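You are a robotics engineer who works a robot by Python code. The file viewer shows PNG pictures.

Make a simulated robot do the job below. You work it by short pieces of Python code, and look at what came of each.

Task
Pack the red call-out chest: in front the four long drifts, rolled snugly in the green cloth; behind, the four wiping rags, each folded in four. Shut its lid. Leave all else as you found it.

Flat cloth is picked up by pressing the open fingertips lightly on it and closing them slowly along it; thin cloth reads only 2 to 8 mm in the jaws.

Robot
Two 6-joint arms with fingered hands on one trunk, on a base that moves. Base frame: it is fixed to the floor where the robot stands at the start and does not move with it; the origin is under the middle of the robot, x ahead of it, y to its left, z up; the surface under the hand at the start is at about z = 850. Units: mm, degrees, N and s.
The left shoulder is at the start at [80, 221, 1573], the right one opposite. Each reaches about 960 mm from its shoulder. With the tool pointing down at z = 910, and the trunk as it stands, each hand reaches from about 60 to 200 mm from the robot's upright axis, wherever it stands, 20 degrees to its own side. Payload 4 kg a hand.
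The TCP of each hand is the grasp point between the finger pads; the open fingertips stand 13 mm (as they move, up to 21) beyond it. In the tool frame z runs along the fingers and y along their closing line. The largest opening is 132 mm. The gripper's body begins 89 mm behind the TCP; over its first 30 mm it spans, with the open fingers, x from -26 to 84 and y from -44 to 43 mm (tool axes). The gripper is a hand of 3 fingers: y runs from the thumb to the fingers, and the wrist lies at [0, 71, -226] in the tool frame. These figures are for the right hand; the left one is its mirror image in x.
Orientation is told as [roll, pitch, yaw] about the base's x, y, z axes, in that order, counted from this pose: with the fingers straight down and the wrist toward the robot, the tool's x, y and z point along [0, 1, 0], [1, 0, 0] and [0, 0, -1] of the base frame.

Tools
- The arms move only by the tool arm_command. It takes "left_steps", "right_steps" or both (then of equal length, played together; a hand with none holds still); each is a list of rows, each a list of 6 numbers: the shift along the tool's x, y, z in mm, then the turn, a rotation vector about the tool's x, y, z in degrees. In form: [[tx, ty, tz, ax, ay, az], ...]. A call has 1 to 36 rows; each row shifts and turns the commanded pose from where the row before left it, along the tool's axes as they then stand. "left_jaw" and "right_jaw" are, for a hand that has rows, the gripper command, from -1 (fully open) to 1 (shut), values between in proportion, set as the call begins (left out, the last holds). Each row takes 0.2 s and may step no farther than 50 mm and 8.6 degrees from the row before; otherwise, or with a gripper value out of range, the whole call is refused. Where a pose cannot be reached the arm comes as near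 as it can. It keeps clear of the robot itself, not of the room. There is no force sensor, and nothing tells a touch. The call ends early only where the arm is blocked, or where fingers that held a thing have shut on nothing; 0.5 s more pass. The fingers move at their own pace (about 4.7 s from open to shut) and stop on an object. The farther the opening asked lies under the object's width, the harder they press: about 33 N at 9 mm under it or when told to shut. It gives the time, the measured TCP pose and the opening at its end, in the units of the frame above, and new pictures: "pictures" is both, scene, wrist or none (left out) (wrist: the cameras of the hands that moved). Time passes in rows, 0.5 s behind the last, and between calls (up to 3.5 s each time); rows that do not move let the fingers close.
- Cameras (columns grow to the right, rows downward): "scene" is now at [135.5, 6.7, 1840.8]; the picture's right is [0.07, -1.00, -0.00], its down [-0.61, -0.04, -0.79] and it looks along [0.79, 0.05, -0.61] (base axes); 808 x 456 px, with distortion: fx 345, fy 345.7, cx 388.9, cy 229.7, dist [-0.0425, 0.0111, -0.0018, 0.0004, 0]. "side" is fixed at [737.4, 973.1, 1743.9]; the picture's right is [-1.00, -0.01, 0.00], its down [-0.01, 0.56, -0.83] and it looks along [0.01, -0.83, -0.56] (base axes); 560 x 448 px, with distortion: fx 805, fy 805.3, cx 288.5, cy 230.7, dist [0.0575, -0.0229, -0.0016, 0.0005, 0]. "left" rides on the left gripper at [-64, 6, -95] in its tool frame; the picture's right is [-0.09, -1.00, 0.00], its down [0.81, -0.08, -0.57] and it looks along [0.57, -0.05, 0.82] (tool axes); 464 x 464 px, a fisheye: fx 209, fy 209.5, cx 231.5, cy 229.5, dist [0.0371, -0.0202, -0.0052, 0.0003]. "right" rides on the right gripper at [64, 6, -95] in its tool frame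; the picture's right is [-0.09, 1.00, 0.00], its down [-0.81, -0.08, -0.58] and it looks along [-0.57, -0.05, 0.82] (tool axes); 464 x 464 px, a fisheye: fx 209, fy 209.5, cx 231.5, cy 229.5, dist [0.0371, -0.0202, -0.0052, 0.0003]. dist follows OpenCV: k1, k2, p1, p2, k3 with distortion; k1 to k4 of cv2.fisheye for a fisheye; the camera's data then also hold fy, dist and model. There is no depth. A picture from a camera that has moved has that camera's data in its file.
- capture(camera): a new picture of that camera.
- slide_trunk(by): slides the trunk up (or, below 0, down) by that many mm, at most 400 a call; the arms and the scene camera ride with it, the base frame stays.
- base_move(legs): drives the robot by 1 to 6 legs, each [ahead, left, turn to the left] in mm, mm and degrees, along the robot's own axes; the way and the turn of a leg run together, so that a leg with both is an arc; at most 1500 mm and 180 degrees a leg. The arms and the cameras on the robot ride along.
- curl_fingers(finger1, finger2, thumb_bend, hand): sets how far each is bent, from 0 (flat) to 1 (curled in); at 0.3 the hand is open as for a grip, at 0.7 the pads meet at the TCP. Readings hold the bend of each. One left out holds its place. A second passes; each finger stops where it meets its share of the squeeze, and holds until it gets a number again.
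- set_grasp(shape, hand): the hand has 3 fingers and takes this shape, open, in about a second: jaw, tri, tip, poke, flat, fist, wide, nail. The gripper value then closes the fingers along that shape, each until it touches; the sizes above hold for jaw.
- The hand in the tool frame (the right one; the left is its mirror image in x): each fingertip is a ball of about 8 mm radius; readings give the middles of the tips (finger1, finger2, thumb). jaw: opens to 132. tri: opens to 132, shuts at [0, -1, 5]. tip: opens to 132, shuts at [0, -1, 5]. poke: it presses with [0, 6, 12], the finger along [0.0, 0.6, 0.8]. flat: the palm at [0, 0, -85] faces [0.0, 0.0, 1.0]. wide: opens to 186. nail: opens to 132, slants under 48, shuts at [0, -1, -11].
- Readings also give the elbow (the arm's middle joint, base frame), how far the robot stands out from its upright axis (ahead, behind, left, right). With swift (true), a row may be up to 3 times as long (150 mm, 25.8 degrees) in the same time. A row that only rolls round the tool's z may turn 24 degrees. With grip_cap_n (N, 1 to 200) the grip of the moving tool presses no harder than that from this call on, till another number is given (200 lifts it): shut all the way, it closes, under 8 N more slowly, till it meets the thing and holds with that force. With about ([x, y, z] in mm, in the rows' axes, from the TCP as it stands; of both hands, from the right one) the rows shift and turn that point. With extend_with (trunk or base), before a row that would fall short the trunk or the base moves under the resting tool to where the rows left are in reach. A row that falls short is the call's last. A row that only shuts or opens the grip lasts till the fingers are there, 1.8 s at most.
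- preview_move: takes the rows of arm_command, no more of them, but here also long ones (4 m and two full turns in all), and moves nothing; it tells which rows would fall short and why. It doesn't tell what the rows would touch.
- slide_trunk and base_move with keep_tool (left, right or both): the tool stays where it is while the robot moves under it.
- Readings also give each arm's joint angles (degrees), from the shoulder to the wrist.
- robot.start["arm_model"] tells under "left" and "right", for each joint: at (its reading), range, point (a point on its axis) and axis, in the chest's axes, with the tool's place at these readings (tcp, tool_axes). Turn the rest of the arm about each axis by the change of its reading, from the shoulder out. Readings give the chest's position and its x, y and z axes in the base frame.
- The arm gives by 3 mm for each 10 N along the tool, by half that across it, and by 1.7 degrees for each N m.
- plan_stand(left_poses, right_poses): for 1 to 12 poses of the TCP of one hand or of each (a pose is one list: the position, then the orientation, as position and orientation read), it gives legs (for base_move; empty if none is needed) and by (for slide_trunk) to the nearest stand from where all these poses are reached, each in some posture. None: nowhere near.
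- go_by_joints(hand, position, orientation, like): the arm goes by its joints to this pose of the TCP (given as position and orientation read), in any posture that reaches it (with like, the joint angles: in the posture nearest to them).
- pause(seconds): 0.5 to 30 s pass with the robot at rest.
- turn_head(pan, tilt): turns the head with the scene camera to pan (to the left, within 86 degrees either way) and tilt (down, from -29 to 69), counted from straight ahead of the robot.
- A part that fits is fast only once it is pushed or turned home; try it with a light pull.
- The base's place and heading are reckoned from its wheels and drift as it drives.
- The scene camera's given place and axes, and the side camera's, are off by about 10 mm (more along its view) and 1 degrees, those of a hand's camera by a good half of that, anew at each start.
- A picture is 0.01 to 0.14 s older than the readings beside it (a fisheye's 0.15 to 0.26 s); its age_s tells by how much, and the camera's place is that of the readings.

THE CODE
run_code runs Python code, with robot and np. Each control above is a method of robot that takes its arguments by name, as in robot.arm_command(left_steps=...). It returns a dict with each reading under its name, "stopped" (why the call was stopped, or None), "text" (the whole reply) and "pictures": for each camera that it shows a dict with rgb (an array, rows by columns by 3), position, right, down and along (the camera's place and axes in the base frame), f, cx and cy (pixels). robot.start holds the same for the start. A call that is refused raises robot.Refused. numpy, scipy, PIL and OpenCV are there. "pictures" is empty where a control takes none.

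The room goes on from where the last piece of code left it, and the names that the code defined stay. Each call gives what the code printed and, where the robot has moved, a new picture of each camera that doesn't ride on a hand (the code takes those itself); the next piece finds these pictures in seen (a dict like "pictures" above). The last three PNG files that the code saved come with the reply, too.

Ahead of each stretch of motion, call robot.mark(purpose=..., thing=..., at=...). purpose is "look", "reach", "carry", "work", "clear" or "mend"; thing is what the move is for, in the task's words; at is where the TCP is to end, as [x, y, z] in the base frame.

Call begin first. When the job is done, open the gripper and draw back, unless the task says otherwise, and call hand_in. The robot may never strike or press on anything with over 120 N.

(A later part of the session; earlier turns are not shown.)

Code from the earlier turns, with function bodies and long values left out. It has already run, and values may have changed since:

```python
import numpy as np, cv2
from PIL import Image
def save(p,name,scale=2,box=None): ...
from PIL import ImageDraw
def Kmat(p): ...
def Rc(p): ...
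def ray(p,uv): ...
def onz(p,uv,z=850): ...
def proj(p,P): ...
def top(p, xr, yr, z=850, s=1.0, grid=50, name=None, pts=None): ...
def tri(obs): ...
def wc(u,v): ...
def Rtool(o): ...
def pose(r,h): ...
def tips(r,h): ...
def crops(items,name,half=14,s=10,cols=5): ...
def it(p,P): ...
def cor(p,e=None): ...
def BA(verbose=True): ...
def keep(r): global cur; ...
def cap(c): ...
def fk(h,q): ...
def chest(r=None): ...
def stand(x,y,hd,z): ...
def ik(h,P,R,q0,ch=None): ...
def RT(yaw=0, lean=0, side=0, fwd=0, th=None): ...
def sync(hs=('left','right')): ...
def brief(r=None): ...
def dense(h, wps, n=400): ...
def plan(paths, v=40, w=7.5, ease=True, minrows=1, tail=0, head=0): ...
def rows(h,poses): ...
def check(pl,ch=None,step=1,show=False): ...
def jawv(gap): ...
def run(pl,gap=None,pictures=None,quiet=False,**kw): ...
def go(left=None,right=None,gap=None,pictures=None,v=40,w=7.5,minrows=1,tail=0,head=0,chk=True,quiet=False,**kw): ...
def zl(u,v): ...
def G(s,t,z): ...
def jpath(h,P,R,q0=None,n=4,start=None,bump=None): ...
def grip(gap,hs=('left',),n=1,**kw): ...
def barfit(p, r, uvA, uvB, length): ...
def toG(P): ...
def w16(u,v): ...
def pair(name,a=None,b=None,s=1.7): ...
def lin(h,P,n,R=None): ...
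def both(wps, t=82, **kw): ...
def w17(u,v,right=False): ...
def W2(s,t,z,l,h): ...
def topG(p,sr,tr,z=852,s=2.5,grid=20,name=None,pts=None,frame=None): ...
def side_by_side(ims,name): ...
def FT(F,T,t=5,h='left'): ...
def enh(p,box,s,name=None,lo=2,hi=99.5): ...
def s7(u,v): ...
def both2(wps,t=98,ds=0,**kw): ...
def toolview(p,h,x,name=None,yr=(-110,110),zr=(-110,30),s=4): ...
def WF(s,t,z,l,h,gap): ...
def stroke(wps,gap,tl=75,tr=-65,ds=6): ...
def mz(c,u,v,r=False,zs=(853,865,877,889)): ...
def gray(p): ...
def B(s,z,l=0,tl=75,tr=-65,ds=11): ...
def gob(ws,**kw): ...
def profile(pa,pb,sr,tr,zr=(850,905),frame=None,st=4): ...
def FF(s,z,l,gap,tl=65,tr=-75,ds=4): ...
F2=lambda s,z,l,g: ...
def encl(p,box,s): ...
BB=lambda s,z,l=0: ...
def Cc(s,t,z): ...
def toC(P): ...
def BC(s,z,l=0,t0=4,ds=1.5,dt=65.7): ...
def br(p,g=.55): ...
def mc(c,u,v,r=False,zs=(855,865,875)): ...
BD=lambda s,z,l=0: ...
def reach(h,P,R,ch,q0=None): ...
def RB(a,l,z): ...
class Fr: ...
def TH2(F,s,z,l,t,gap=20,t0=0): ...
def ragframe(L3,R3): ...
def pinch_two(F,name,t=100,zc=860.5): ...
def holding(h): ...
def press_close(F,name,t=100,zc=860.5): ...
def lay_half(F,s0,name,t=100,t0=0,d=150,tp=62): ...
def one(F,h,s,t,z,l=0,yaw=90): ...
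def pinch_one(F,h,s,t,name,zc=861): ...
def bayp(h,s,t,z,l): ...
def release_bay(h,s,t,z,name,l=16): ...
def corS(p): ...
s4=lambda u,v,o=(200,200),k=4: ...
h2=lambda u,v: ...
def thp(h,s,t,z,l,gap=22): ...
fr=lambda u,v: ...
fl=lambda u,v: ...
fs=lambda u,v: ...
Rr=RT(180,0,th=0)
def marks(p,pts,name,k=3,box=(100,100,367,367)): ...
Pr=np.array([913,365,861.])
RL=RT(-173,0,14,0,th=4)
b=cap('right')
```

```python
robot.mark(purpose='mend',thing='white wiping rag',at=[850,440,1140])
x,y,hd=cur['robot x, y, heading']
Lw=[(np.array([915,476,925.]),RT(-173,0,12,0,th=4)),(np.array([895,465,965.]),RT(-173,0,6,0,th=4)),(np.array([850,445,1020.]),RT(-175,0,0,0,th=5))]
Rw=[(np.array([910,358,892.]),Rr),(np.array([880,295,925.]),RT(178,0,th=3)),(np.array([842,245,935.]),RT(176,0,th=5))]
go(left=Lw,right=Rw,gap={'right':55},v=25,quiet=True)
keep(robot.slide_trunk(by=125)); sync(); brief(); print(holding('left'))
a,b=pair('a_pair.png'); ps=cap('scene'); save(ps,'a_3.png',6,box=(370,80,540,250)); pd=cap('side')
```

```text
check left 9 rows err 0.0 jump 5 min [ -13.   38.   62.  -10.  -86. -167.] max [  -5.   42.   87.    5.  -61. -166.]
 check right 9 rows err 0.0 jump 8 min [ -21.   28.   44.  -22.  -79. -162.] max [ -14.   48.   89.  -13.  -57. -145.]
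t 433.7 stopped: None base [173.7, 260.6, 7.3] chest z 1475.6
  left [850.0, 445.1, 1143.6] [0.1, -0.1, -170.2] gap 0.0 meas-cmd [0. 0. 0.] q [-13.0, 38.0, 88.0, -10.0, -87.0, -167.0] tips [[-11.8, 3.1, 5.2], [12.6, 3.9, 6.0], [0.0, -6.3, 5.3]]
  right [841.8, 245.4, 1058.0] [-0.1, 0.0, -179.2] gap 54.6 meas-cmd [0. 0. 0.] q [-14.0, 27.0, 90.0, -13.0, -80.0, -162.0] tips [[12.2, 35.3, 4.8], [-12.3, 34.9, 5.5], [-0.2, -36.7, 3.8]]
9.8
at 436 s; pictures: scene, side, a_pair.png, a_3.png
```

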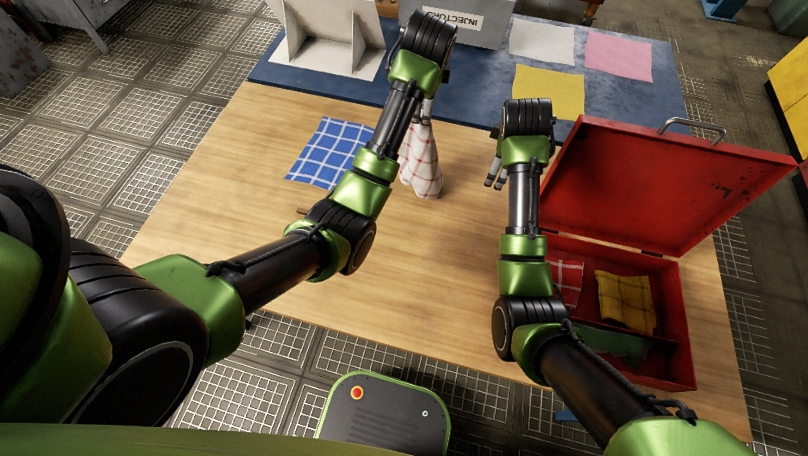

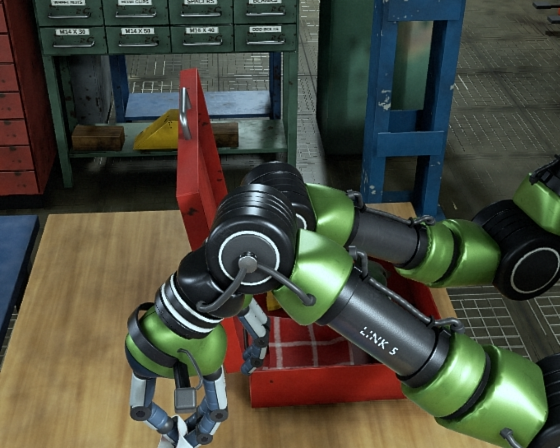

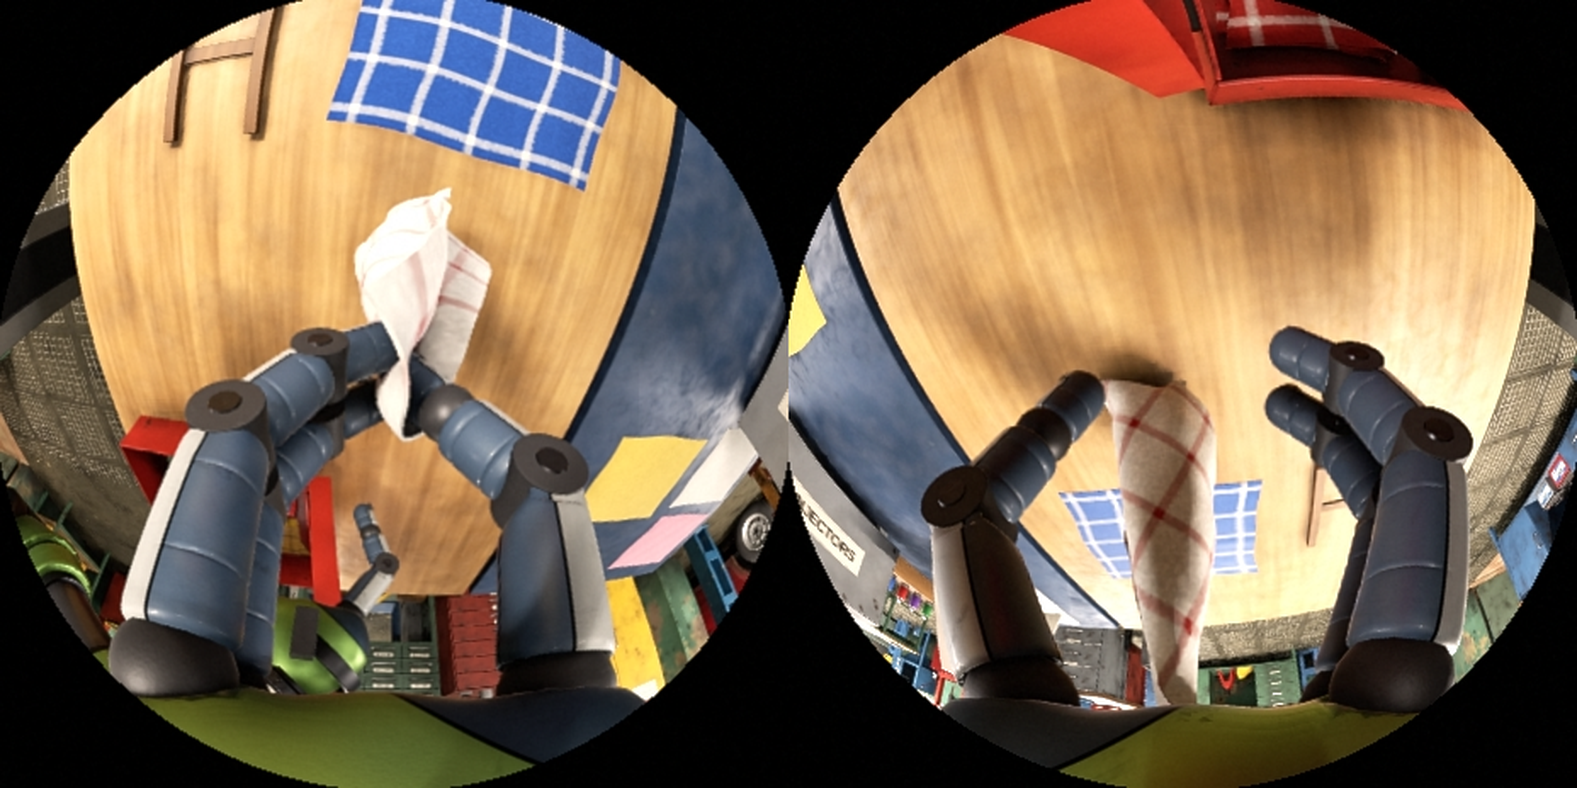

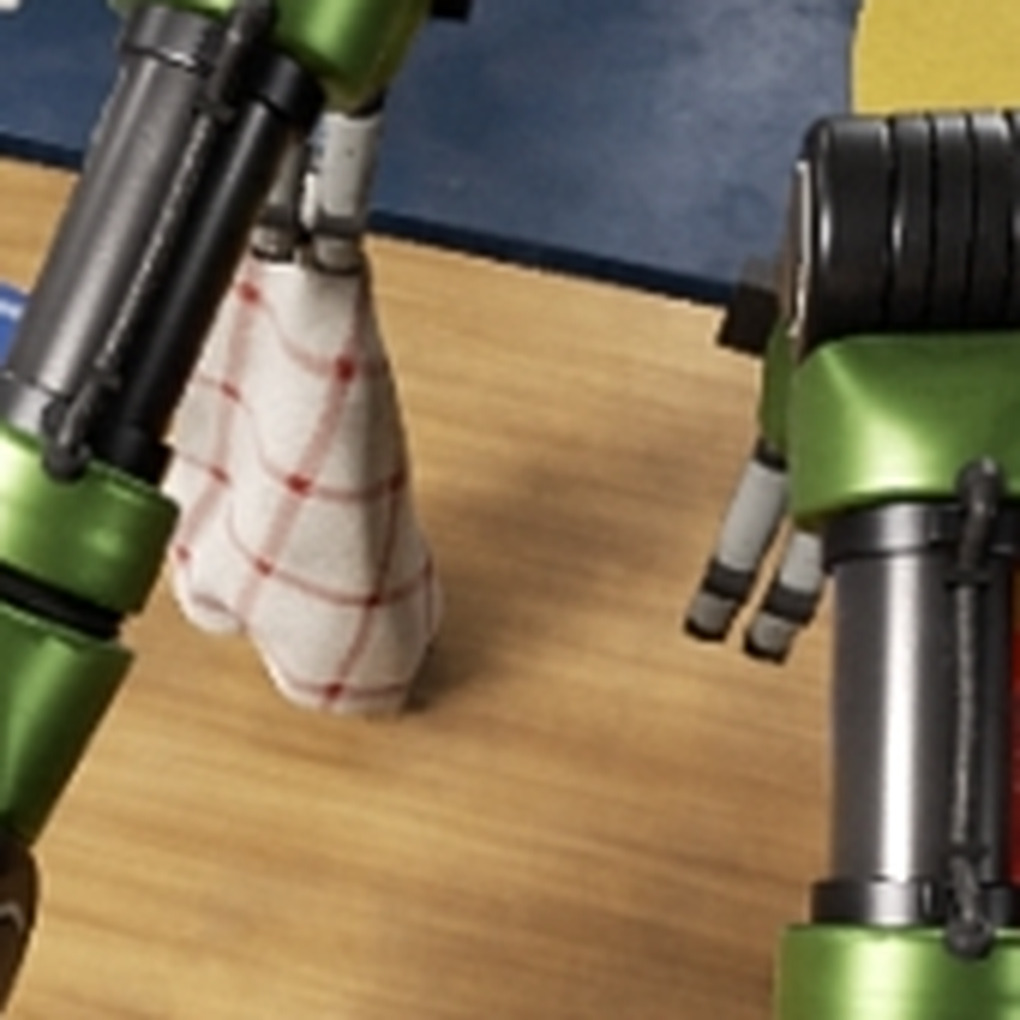

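```python
save(br(a,0.55) if False else a,'a_1.png',7,box=(190,95,320,270))
save(b,'a_2.png',5,box=(150,190,300,425))
```

```text
at 436 s; pictures: a_1.png, a_2.png
```

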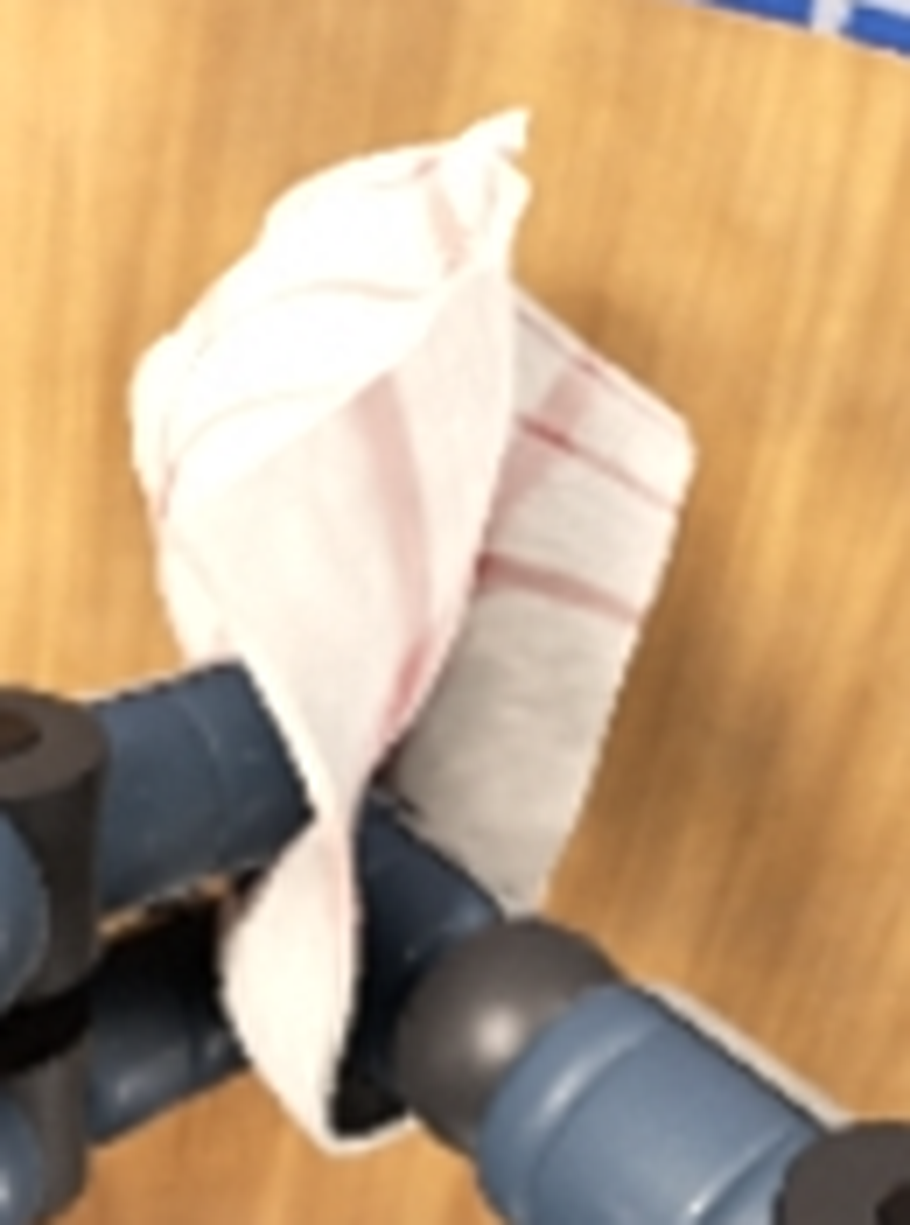

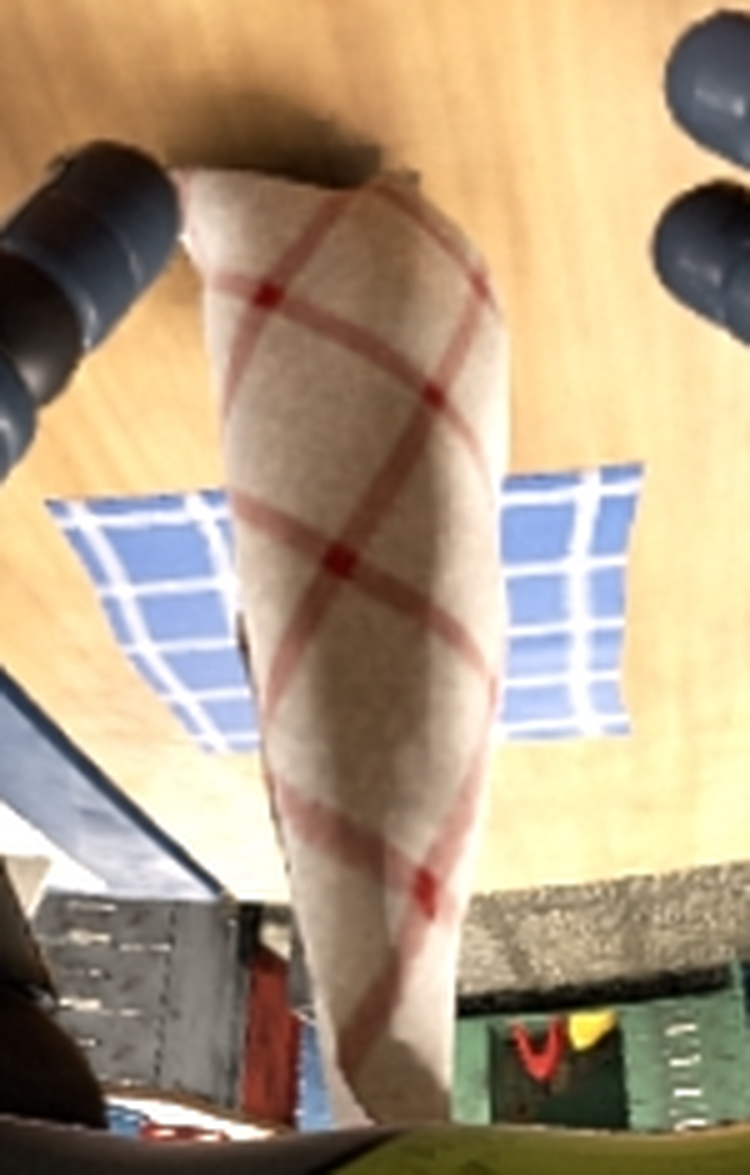

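```python
robot.mark(purpose='work',thing='white wiping rag',at=[635,392,945])
Rl=RT(-176,0,0,0,th=5)
go(left=[(np.array([800,432,1130.]),Rl),(np.array([715,410,1050.]),Rl),(np.array([635,392,945.]),Rl)],v=28,tail=1); print(holding('left'))
a,b=pair('a_pair.png'); ps=cap('scene'); save(ps,'a_3.png',6,box=(350,130,520,300)); save(b,'a_2.png',4,box=(130,150,400,400))
```

```text
check left 13 rows err 0.0 jump 6 min [ -25.   -2.   90.  -18.  -90. -167.] max [ -14.   36.  111.  -10.  -72. -153.]
t 439.3 stopped: None base [173.8, 260.6, 7.3] chest z 1475.4
  left [634.6, 392.3, 946.3] [0.1, 0.0, -171.0] gap 0.0 meas-cmd [-0.4  0.3  1.3] q [-25.0, -2.0, 111.0, -18.0, -72.0, -153.0] tips [[-11.8, 3.1, 5.2], [12.6, 3.9, 6.0], [0.0, -6.3, 5.3]]
  right [842.0, 246.0, 1059.4] [-0.2, 0.1, -179.2] gap 54.6 meas-cmd [0.2 0.6 1.4] q [-14.0, 28.0, 90.0, -13.0, -80.0, -162.0] tips [[12.2, 35.3, 4.8], [-12.3, 34.9, 5.5], [-0.2, -36.7, 3.8]]
9.8
at 439 s; pictures: scene, side, a_pair.png, a_3.png, a_2.png
```

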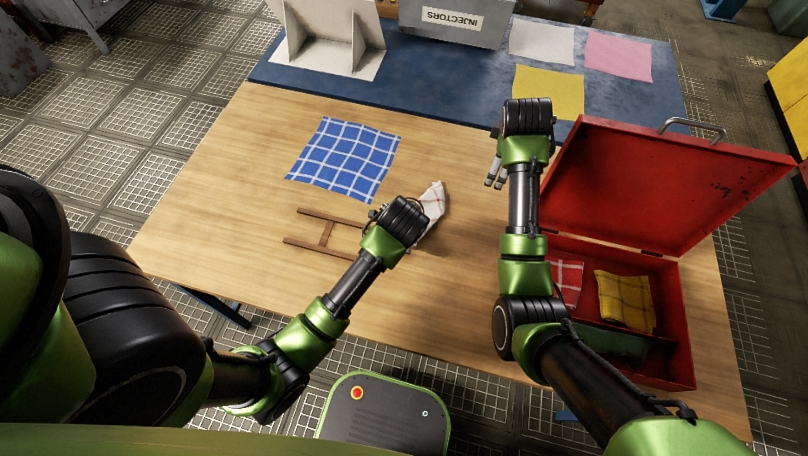

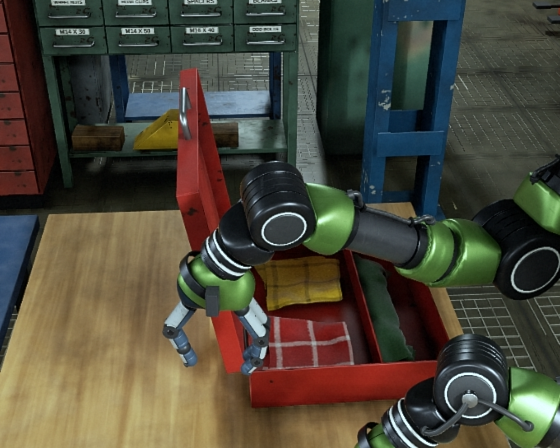

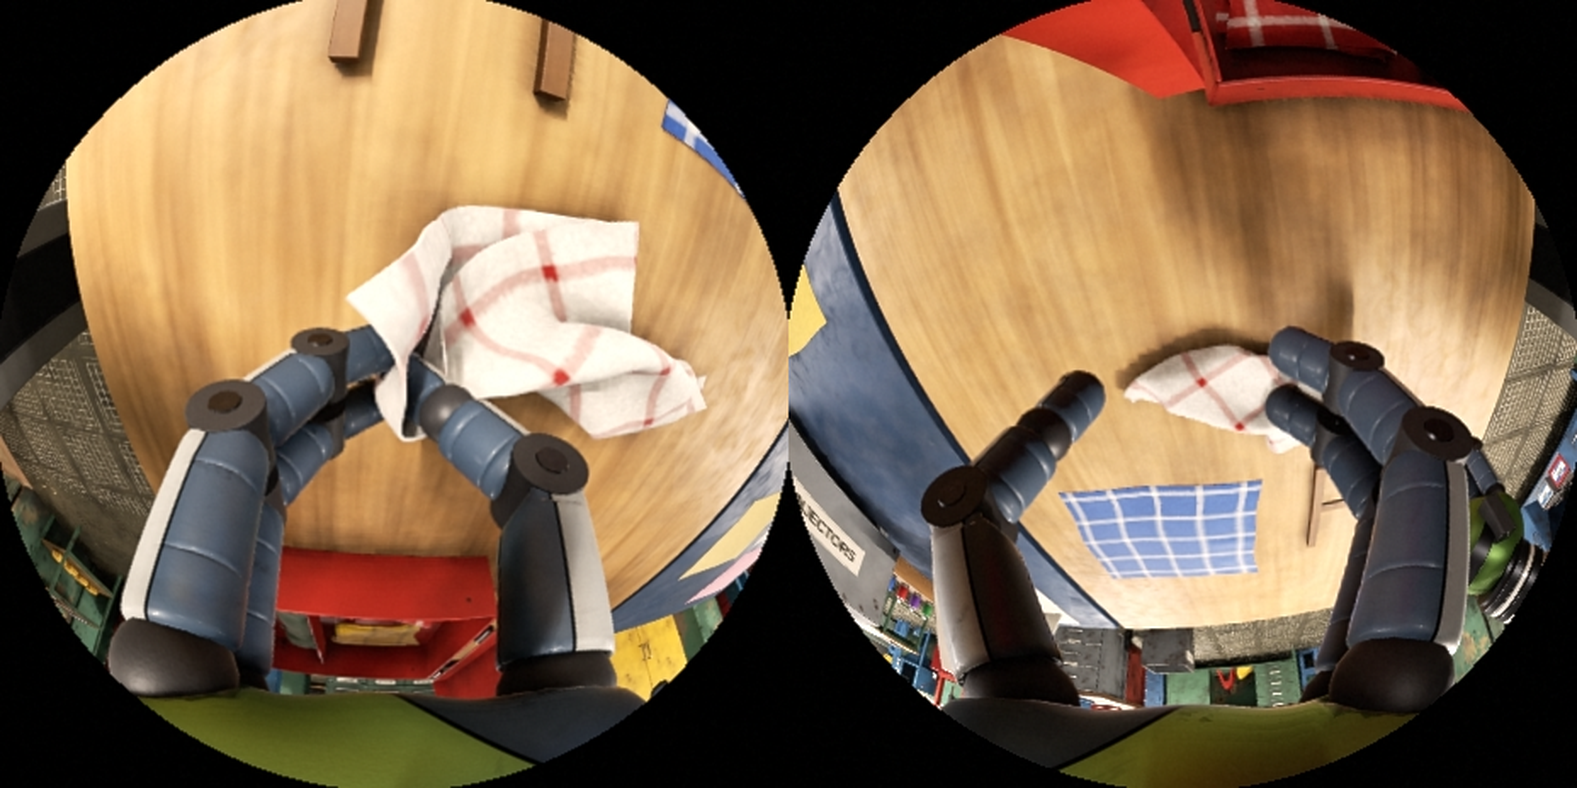

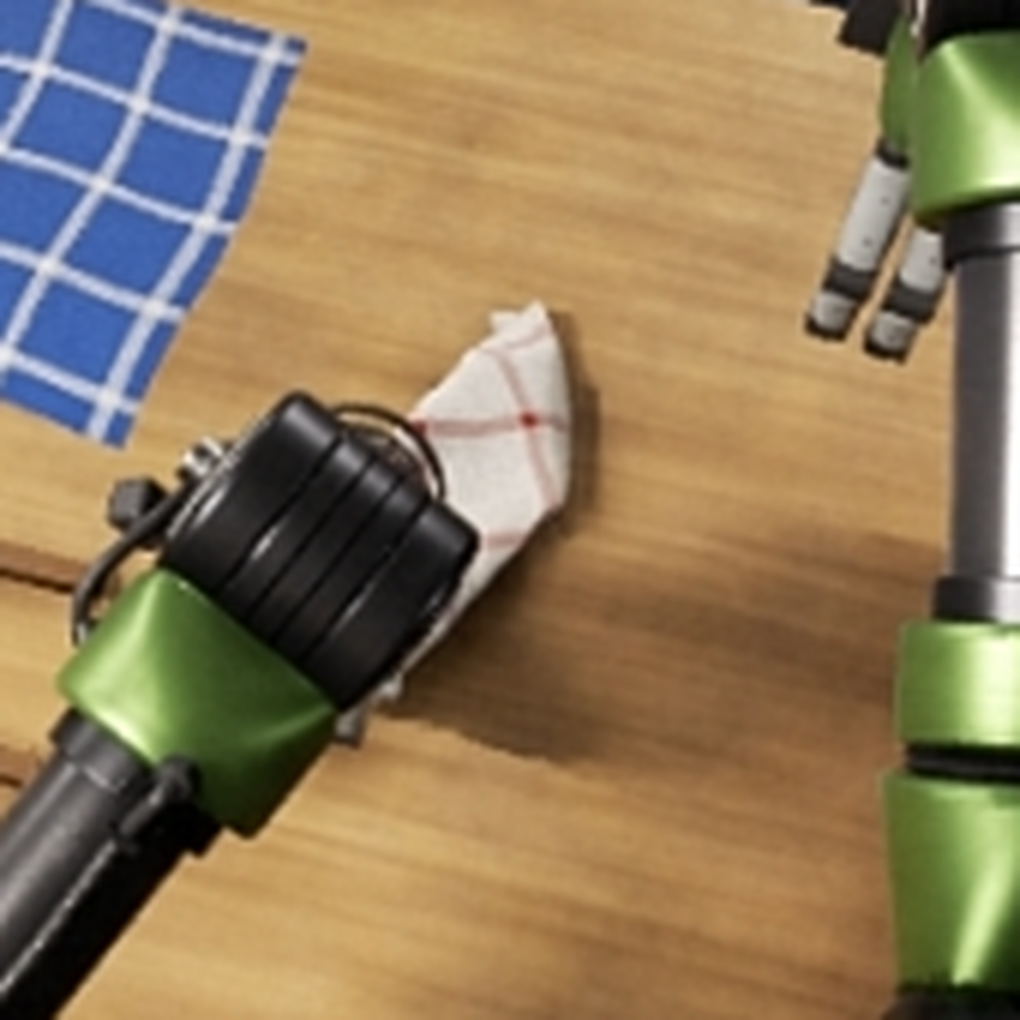

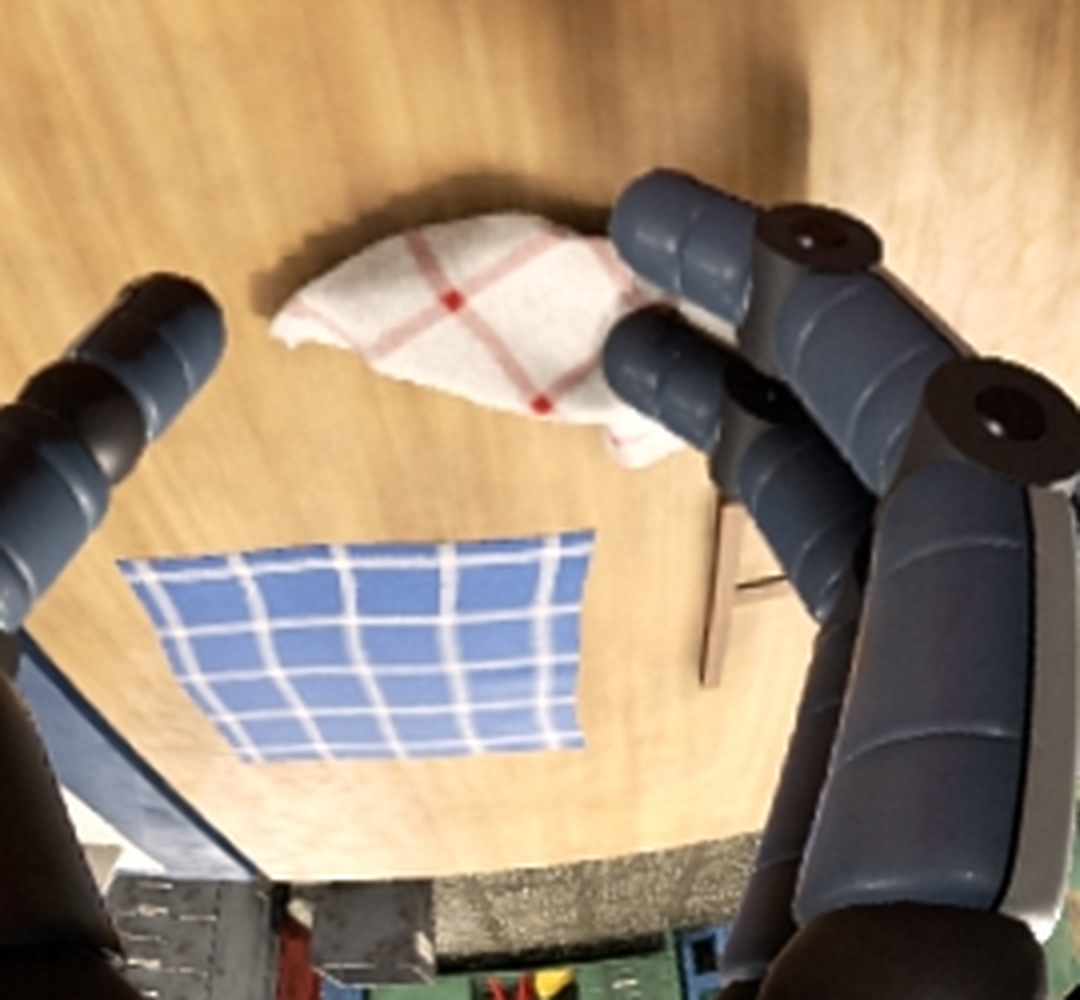

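```python
save(br(a,1.6),'a_1.png',6,box=(195,105,430,275))
top(cor(br(a,1.6)),(580,940),(280,560),860,3,50,'a_t2.png')
```

```text
at 439 s; pictures: a_1.png, a_t2.png
```

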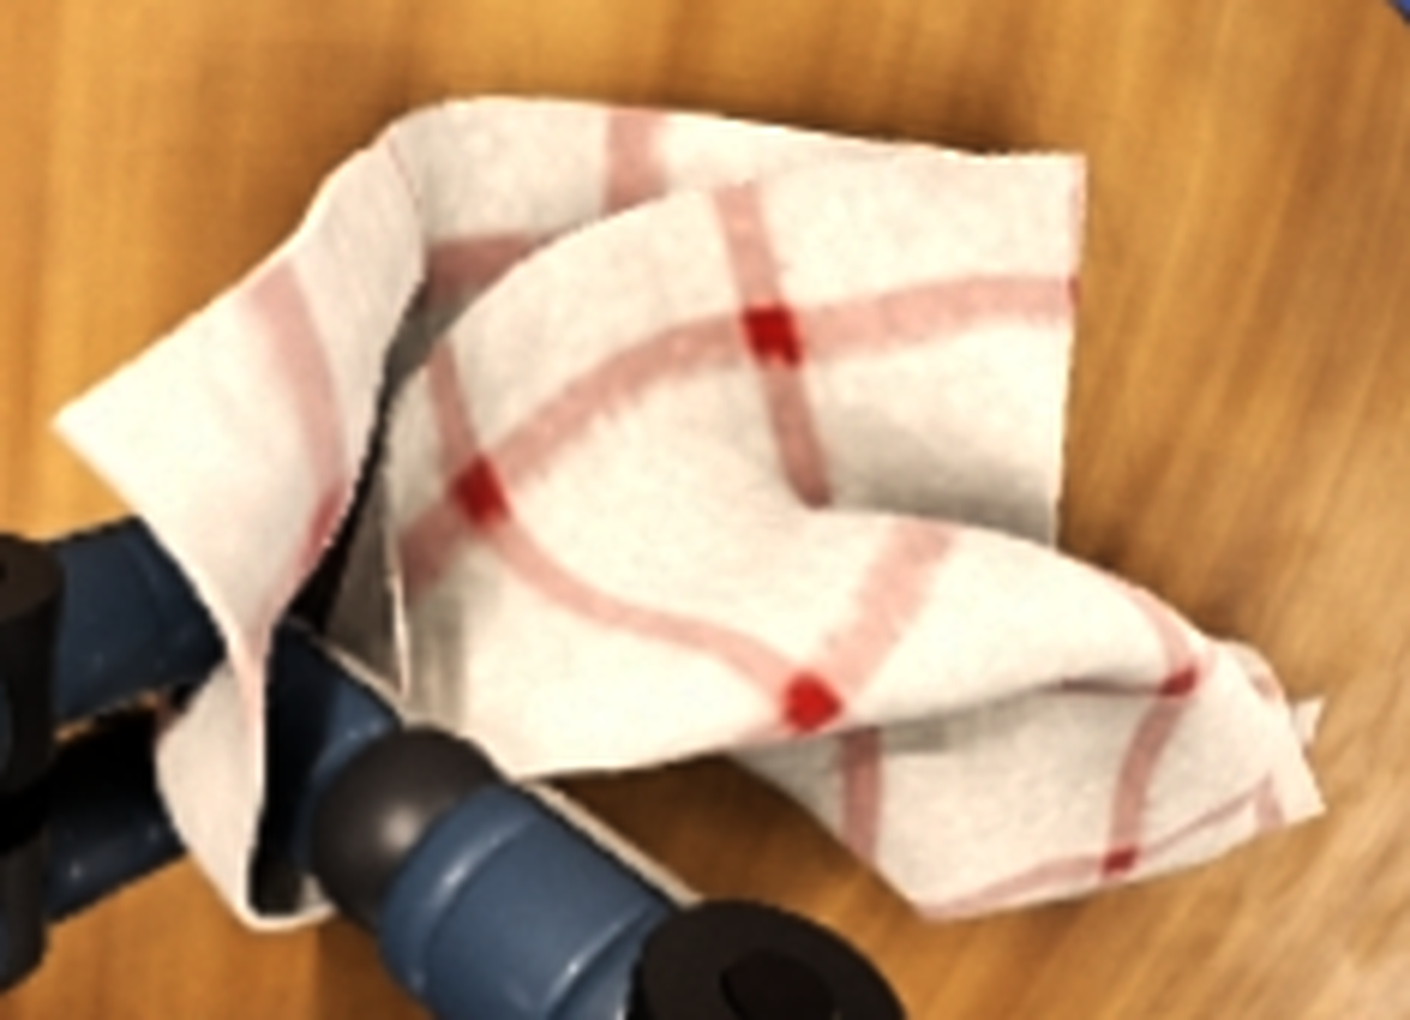

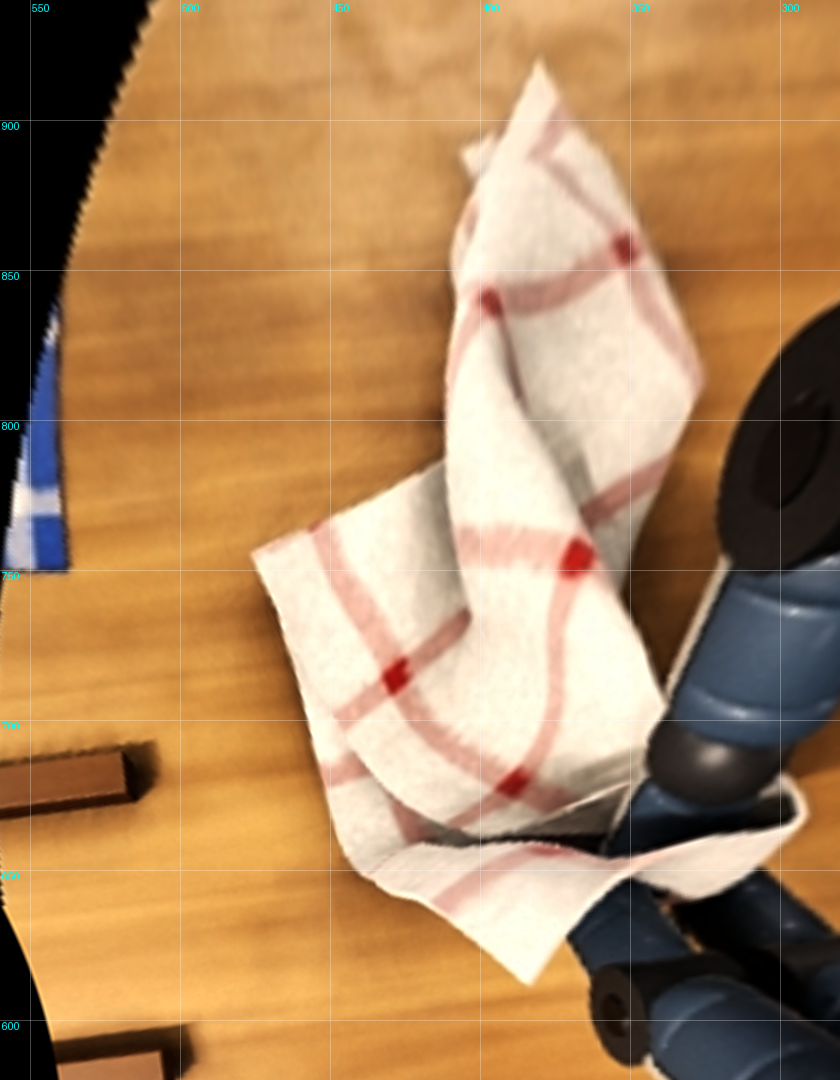

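```python
cL,cR,cS=cor(a),cor(b),cor(ps)
fl=lambda u,v:s4(u,v,(195,105),6); fr=lambda u,v:s4(u,v,(130,150),4); fs=lambda u,v:s4(u,v,(350,130),6)
Lk={'A':(480,495),'B':(772,330),'C':(810,703),'D':(1180,685),'E':(1120,860),'tip':(1322,808),'tip2':(1320,698),'corner':(1085,157),'knee':(930,912),'bcross':(1072,292)}
Rk={'X1':(453,300),'X2':(541,405),'tip':(272,330),'tip2':(292,347),'low':(630,467),'X3':(635,297)}
Sk={'S1':(528,420),'S2':(420,428),'tip':(538,302),'tip2':(492,315),'S3':(490,352)}
for n,u in Lk.items():
    for m,v in Rk.items():
        P,e=tri([(cL,fl(*u)),(cR,fr(*v))])
        if np.abs(e).max()<2.2 and 845<P[2]<960: print('L',n,'R',m,P.round(1),e)
    for m,v in Sk.items():
        P,e=tri([(cL,fl(*u)),(cS,fs(*v))])
        if np.abs(e).max()<1.5 and 845<P[2]<960: print('L',n,'S',m,P.round(1),e)
for n,u in Rk.items():
    for m,v in Sk.items():
        P,e=tri([(cR,fr(*u)),(cS,fs(*v))])
        if np.abs(e).max()<1.2 and 845<P[2]<960: print('R',n,'S',m,P.round(1),e)
save(br(b,1.6),'a_2.png',10,box=(240,215,320,280))
```

```text
L D R X2 [799.  407.9 894.6] [array([ 1.2, -0.2]), array([ 0.4, -0.7])]
L D S S2 [802.6 407.  891.6] [array([ 1.2, -0.2]), array([0.2, 0.5])]
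L E R X1 [832.7 363.6 879.6] [array([ 1.1, -0.1]), array([ 0.5, -0.8])]
L tip R tip [910.6 383.5 865.2] [array([ 0.6, -0. ]), array([ 0.3, -0.5])]
L tip R tip2 [901.  386.8 872.1] [array([ 1.3, -0.1]), array([ 0.6, -1.1])]
L tip S tip [917.2 382.5 861.5] [array([ 0.9, -0.3]), array([0.3, 0.4])]
L tip2 R tip2 [906.6 404.1 849.3] [array([ 1. , -0.1]), array([ 0.4, -0.8])]
L corner R low [750.  475.7 868.7] [array([ 0.8, -0.2]), array([ 0.2, -0.4])]
L knee R X3 [767.2 355.4 900.7] [array([-1.4,  0.3]), array([-0.7,  0.7])]
R X1 S S1 [833.9 363.2 882.9] [array([-0.1,  0.2]), array([0.1, 0.1])]
R X2 S S2 [800.1 407.2 897.1] [array([-0.,  0.]), array([0., 0.])]
R tip S tip [910.8 382.2 869.8] [array([-0.4,  0.5]), array([0.1, 0.4])]
R tip2 S tip [900.1 380.9 884.1] [array([-0.3,  0.4]), array([0.1, 0.3])]
R tip2 S tip2 [907.  403.2 853.4] [array([-0.1,  0.2]), array([0. , 0.1])]
R low S S2 [772.1 401.4 940.6] [array([ 0.2, -0.3]), array([-0.1, -0.2])]
at 439 s; pictures: a_2.png
```

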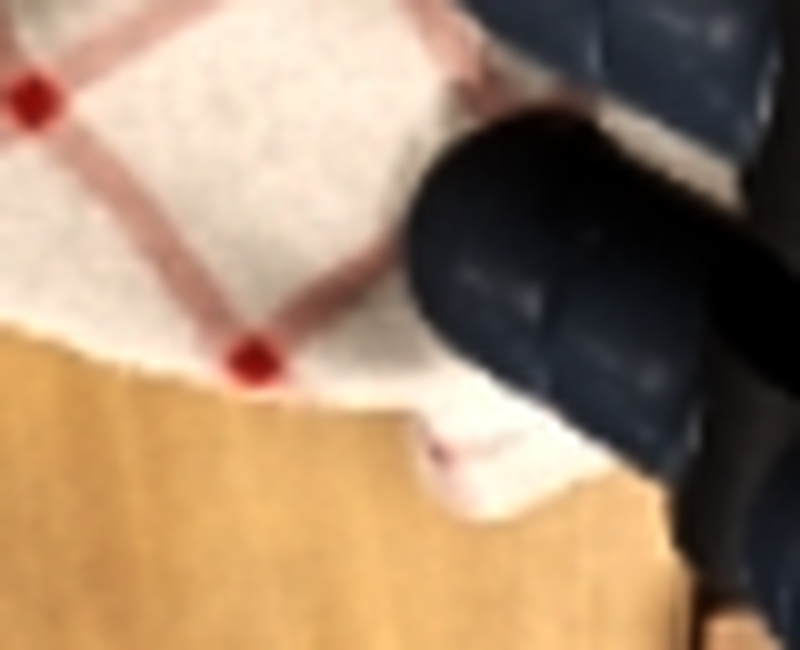

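```python
x,y,hd=cur['robot x, y, heading']
for z in(1475,1530,1575):
    ch=stand(x,y,hd,z); q=np.array(cur['left_joint angles']); o=[]
    for P,yw,fw in [([700,405,1030],-140,0),([760,415,1120],-100,12),([790,420,1190],-60,22),([790,420,1190],-20,28),([790,420,1190],-20,40),([830,420,1190],-10,35),([830,420,1150],-10,30),([700,420,1000],-10,20),([560,420,875],-10,20),([560,420,875],-10,0)]:
        q,e,el,wr=ik('left',P,RT(yw,0,0,fw,th=7),q,ch); o.append((float(round(e,1)),int(q[5]),int(q[6])))
    print(z,o)
```

```text
1475 [(0.0, -97, -127), (1.1, -116, -99), (67.2, -116, -65), (94.2, -116, -9), (61.9, -116, -8), (68.6, -116, 4), (67.1, -116, 4), (54.2, -116, 8), (6.1, -116, 13), (57.7, -116, 10)]
1530 [(0.0, -90, -121), (0.0, -111, -92), (50.9, -116, -59), (74.3, -116, -7), (42.4, -116, -5), (48.3, -116, 5), (45.5, -116, 5), (30.6, -116, 8), (0.0, -109, 12), (31.3, -116, 9)]
1575 [(0.0, -84, -117), (0.0, -107, -87), (36.1, -116, -54), (57.2, -116, -6), (25.8, -116, -4), (30.6, -116, 5), (26.3, -116, 6), (9.2, -116, 8), (0.0, -102, 12), (4.7, -116, 8)]
at 439 s; pictures: none, as the robot has not moved
```

```python
robot.mark(purpose='work',thing='white wiping rag',at=[800,440,1145])
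Lw=[(np.array([690,405,995.]),RT(-150,0,0,0,th=7)),(np.array([755,428,1030.]),RT(-118,0,0,3,th=7)),(np.array([800,440,1042.]),RT(-92,0,0,6,th=7))]
Rw=[(np.array([780,225,1010.]),RT(160,0,0,4,th=7)),(np.array([700,230,950.]),RT(138,0,0,12,th=7)),(np.array([635,262,910.]),RT(118,0,0,20,th=7))]
pl=plan({'left':Lw,'right':Rw},30,7.5); print(check(pl,show=True))
```

```text
left 0 [642. 393. 952.] [ -25.   -0.  110.  -20.  -74. -150.] 0.0 el [ 253.  479. 1100.] wr [ 573.  378. 1178.]
    left 1 [656. 396. 967.] [ -25.    3.  108.  -23.  -79. -145.] 0.0 el [ 273.  473. 1103.] wr [ 589.  372. 1192.]
    left 2 [670. 400. 980.] [ -25.    6.  107.  -27.  -83. -139.] 0.0 el [ 293.  467. 1107.] wr [ 607.  368. 1205.]
    left 3 [684. 403. 991.] [ -25.    9.  105.  -30.  -87. -134.] 0.0 el [ 313.  461. 1112.] wr [ 626.  364. 1217.]
    left 4 [ 699.  408. 1001.] [ -24.   12.  102.  -33.  -90. -129.] 0.0 el [ 332.  456. 1118.] wr [ 644.  361. 1226.]
    left 5 [ 714.  413. 1010.] [ -24.   15.  100.  -36.  -93. -124.] 0.0 el [ 350.  452. 1124.] wr [ 663.  360. 1235.]
    left 6 [ 729.  419. 1018.] [ -23.   18.   96.  -38.  -96. -119.] 0.0 el [ 368.  448. 1132.] wr [ 682.  360. 1243.]
    left 7 [ 743.  424. 1025.] [ -22.   22.   93.  -40.  -99. -114.] 0.0 el [ 386.  445. 1141.] wr [ 701.  360. 1249.]
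    left 8 [ 757.  429. 1031.] [ -22.   25.   89.  -42. -102. -108.] 0.0 el [ 403.  443. 1150.] wr [ 721.  361. 1254.]
    left 9 [ 770.  432. 1035.] [ -21.   27.   86.  -43. -105. -102.] 0.0 el [ 419.  441. 1160.] wr [ 739.  362. 1258.]
    left 10 [ 782.  436. 1039.] [ -21.   30.   82.  -44. -108.  -96.] 0.0 el [ 434.  440. 1171.] wr [ 757.  364. 1262.]
    left 11 [ 794.  439. 1041.] [ -20.   33.   77.  -44. -110.  -90.] 0.0 el [ 448.  439. 1182.] wr [ 774.  366. 1265.]
    left 12 [ 800.  440. 1042.] [ -20.   34.   75.  -43. -111.  -86.] 0.0 el [ 456.  438. 1187.] wr [ 783.  367. 1266.]
 check left 13 rows err 0.0 jump 6 min [ -25.   -0.   75.  -44. -111. -150.] max [-20.  34. 110. -20. -74. -86.]
    right 0 [ 834.  241. 1052.] [ -14.   26.   90.  -14.  -79. -160.] 0.0 el [ 461.  125. 1157.] wr [ 761.  242. 1277.]
    right 1 [ 819.  234. 1040.] [ -14.   23.   94.  -17.  -78. -156.] 0.0 el [ 442.  119. 1145.] wr [ 742.  238. 1264.]
    right 2 [ 803.  228. 1028.] [ -15.   19.   96.  -20.  -78. -152.] 0.0 el [ 423.  113. 1135.] wr [ 723.  237. 1250.]
    right 3 [ 787.  225. 1015.] [ -16.   16.   99.  -23.  -78. -147.] 0.0 el [ 404.  108. 1126.] wr [ 703.  238. 1236.]
    right 4 [ 770.  225. 1002.] [ -18.   13.  101.  -27.  -77. -141.] 0.0 el [ 384.  103. 1119.] wr [ 682.  242. 1221.]
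    right 5 [752. 226. 988.] [ -19.   10.  102.  -31.  -77. -134.] 0.0 el [ 364.   97. 1112.] wr [ 660.  246. 1205.]
    right 6 [734. 227. 974.] [ -22.    6.  104.  -35.  -78. -126.] 0.0 el [ 344.   91. 1107.] wr [ 637.  252. 1189.]
    right 7 [716. 228. 961.] [ -24.    4.  104.  -39.  -79. -118.] 0.0 el [ 327.   84. 1104.] wr [ 615.  259. 1173.]
    right 8 [698. 230. 948.] [ -27.    1.  105.  -43.  -80. -110.] 0.0 el [ 312.   77. 1101.] wr [ 594.  266. 1158.]
    right 9 [680. 236. 937.] [ -29.   -1.  105.  -46.  -82. -100.] 0.0 el [ 299.   70. 1100.] wr [ 572.  274. 1144.]
    right 10 [662. 245. 926.] [-33.  -3. 104. -49. -86. -91.] 0.0 el [ 290.   65. 1099.] wr [ 551.  287. 1130.]
    right 11 [644. 256. 915.] [-37.  -4. 103. -51. -90. -81.] 0.0 el [ 285.   62. 1099.] wr [ 530.  303. 1117.]
    right 12 [635. 262. 910.] [-39.  -4. 102. -52. -92. -77.] 0.0 el [ 283.   61. 1099.] wr [ 520.  311. 1111.]
 check right 13 rows err 0.0 jump 10 min [ -39.   -4.   90.  -52.  -92. -160.] max [-14.  26. 105. -14. -77. -77.]
True
at 439 s; pictures: none, as the robot has not moved
```

```python
Rw=[(np.array([780,228,1010.]),RT(160,0,0,4,th=7)),(np.array([705,245,945.]),RT(138,0,0,12,th=7)),(np.array([660,300,892.]),RT(116,0,0,20,th=7))]
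go(left=Lw,right=Rw,v=30,quiet=True)
keep(robot.slide_trunk(by=100)); sync(); brief(); print(holding('left'))
a,b=pair('a_pair.png'); ps=cap('scene'); save(ps,'a_3.png',6,box=(350,110,520,280)); save(br(a,1.4),'a_1.png',5,box=(130,60,340,280))
```

```text
check left 13 rows err 0.0 jump 6 min [ -25.   -0.   75.  -44. -111. -150.] max [-20.  34. 110. -20. -74. -86.]
 check right 13 rows err 0.0 jump 10 min [ -40.    2.   91.  -51.  -92. -160.] max [-14.  26. 102. -14. -77. -72.]
t 444.7 stopped: None base [173.7, 260.6, 7.3] chest z 1575.4
  left [799.8, 440.4, 1143.2] [5.8, 0.3, -85.0] gap 0.0 meas-cmd [0. 0. 0.] q [-20.0, 34.0, 77.0, -44.0, -112.0, -87.0] tips [[-12.2, 3.0, 5.8], [11.8, 2.8, 6.2], [0.1, -6.4, 3.7]]
  right [660.4, 300.1, 992.9] [-18.1, 8.5, 121.6] gap 54.6 meas-cmd [0. 0. 0.] q [-41.0, 3.0, 92.0, -51.0, -92.0, -72.0] tips [[12.2, 35.3, 4.8], [-12.3, 34.9, 5.5], [-0.2, -36.7, 3.8]]
9.3
at 446 s; pictures: scene, side, a_pair.png, a_3.png, a_1.png
```

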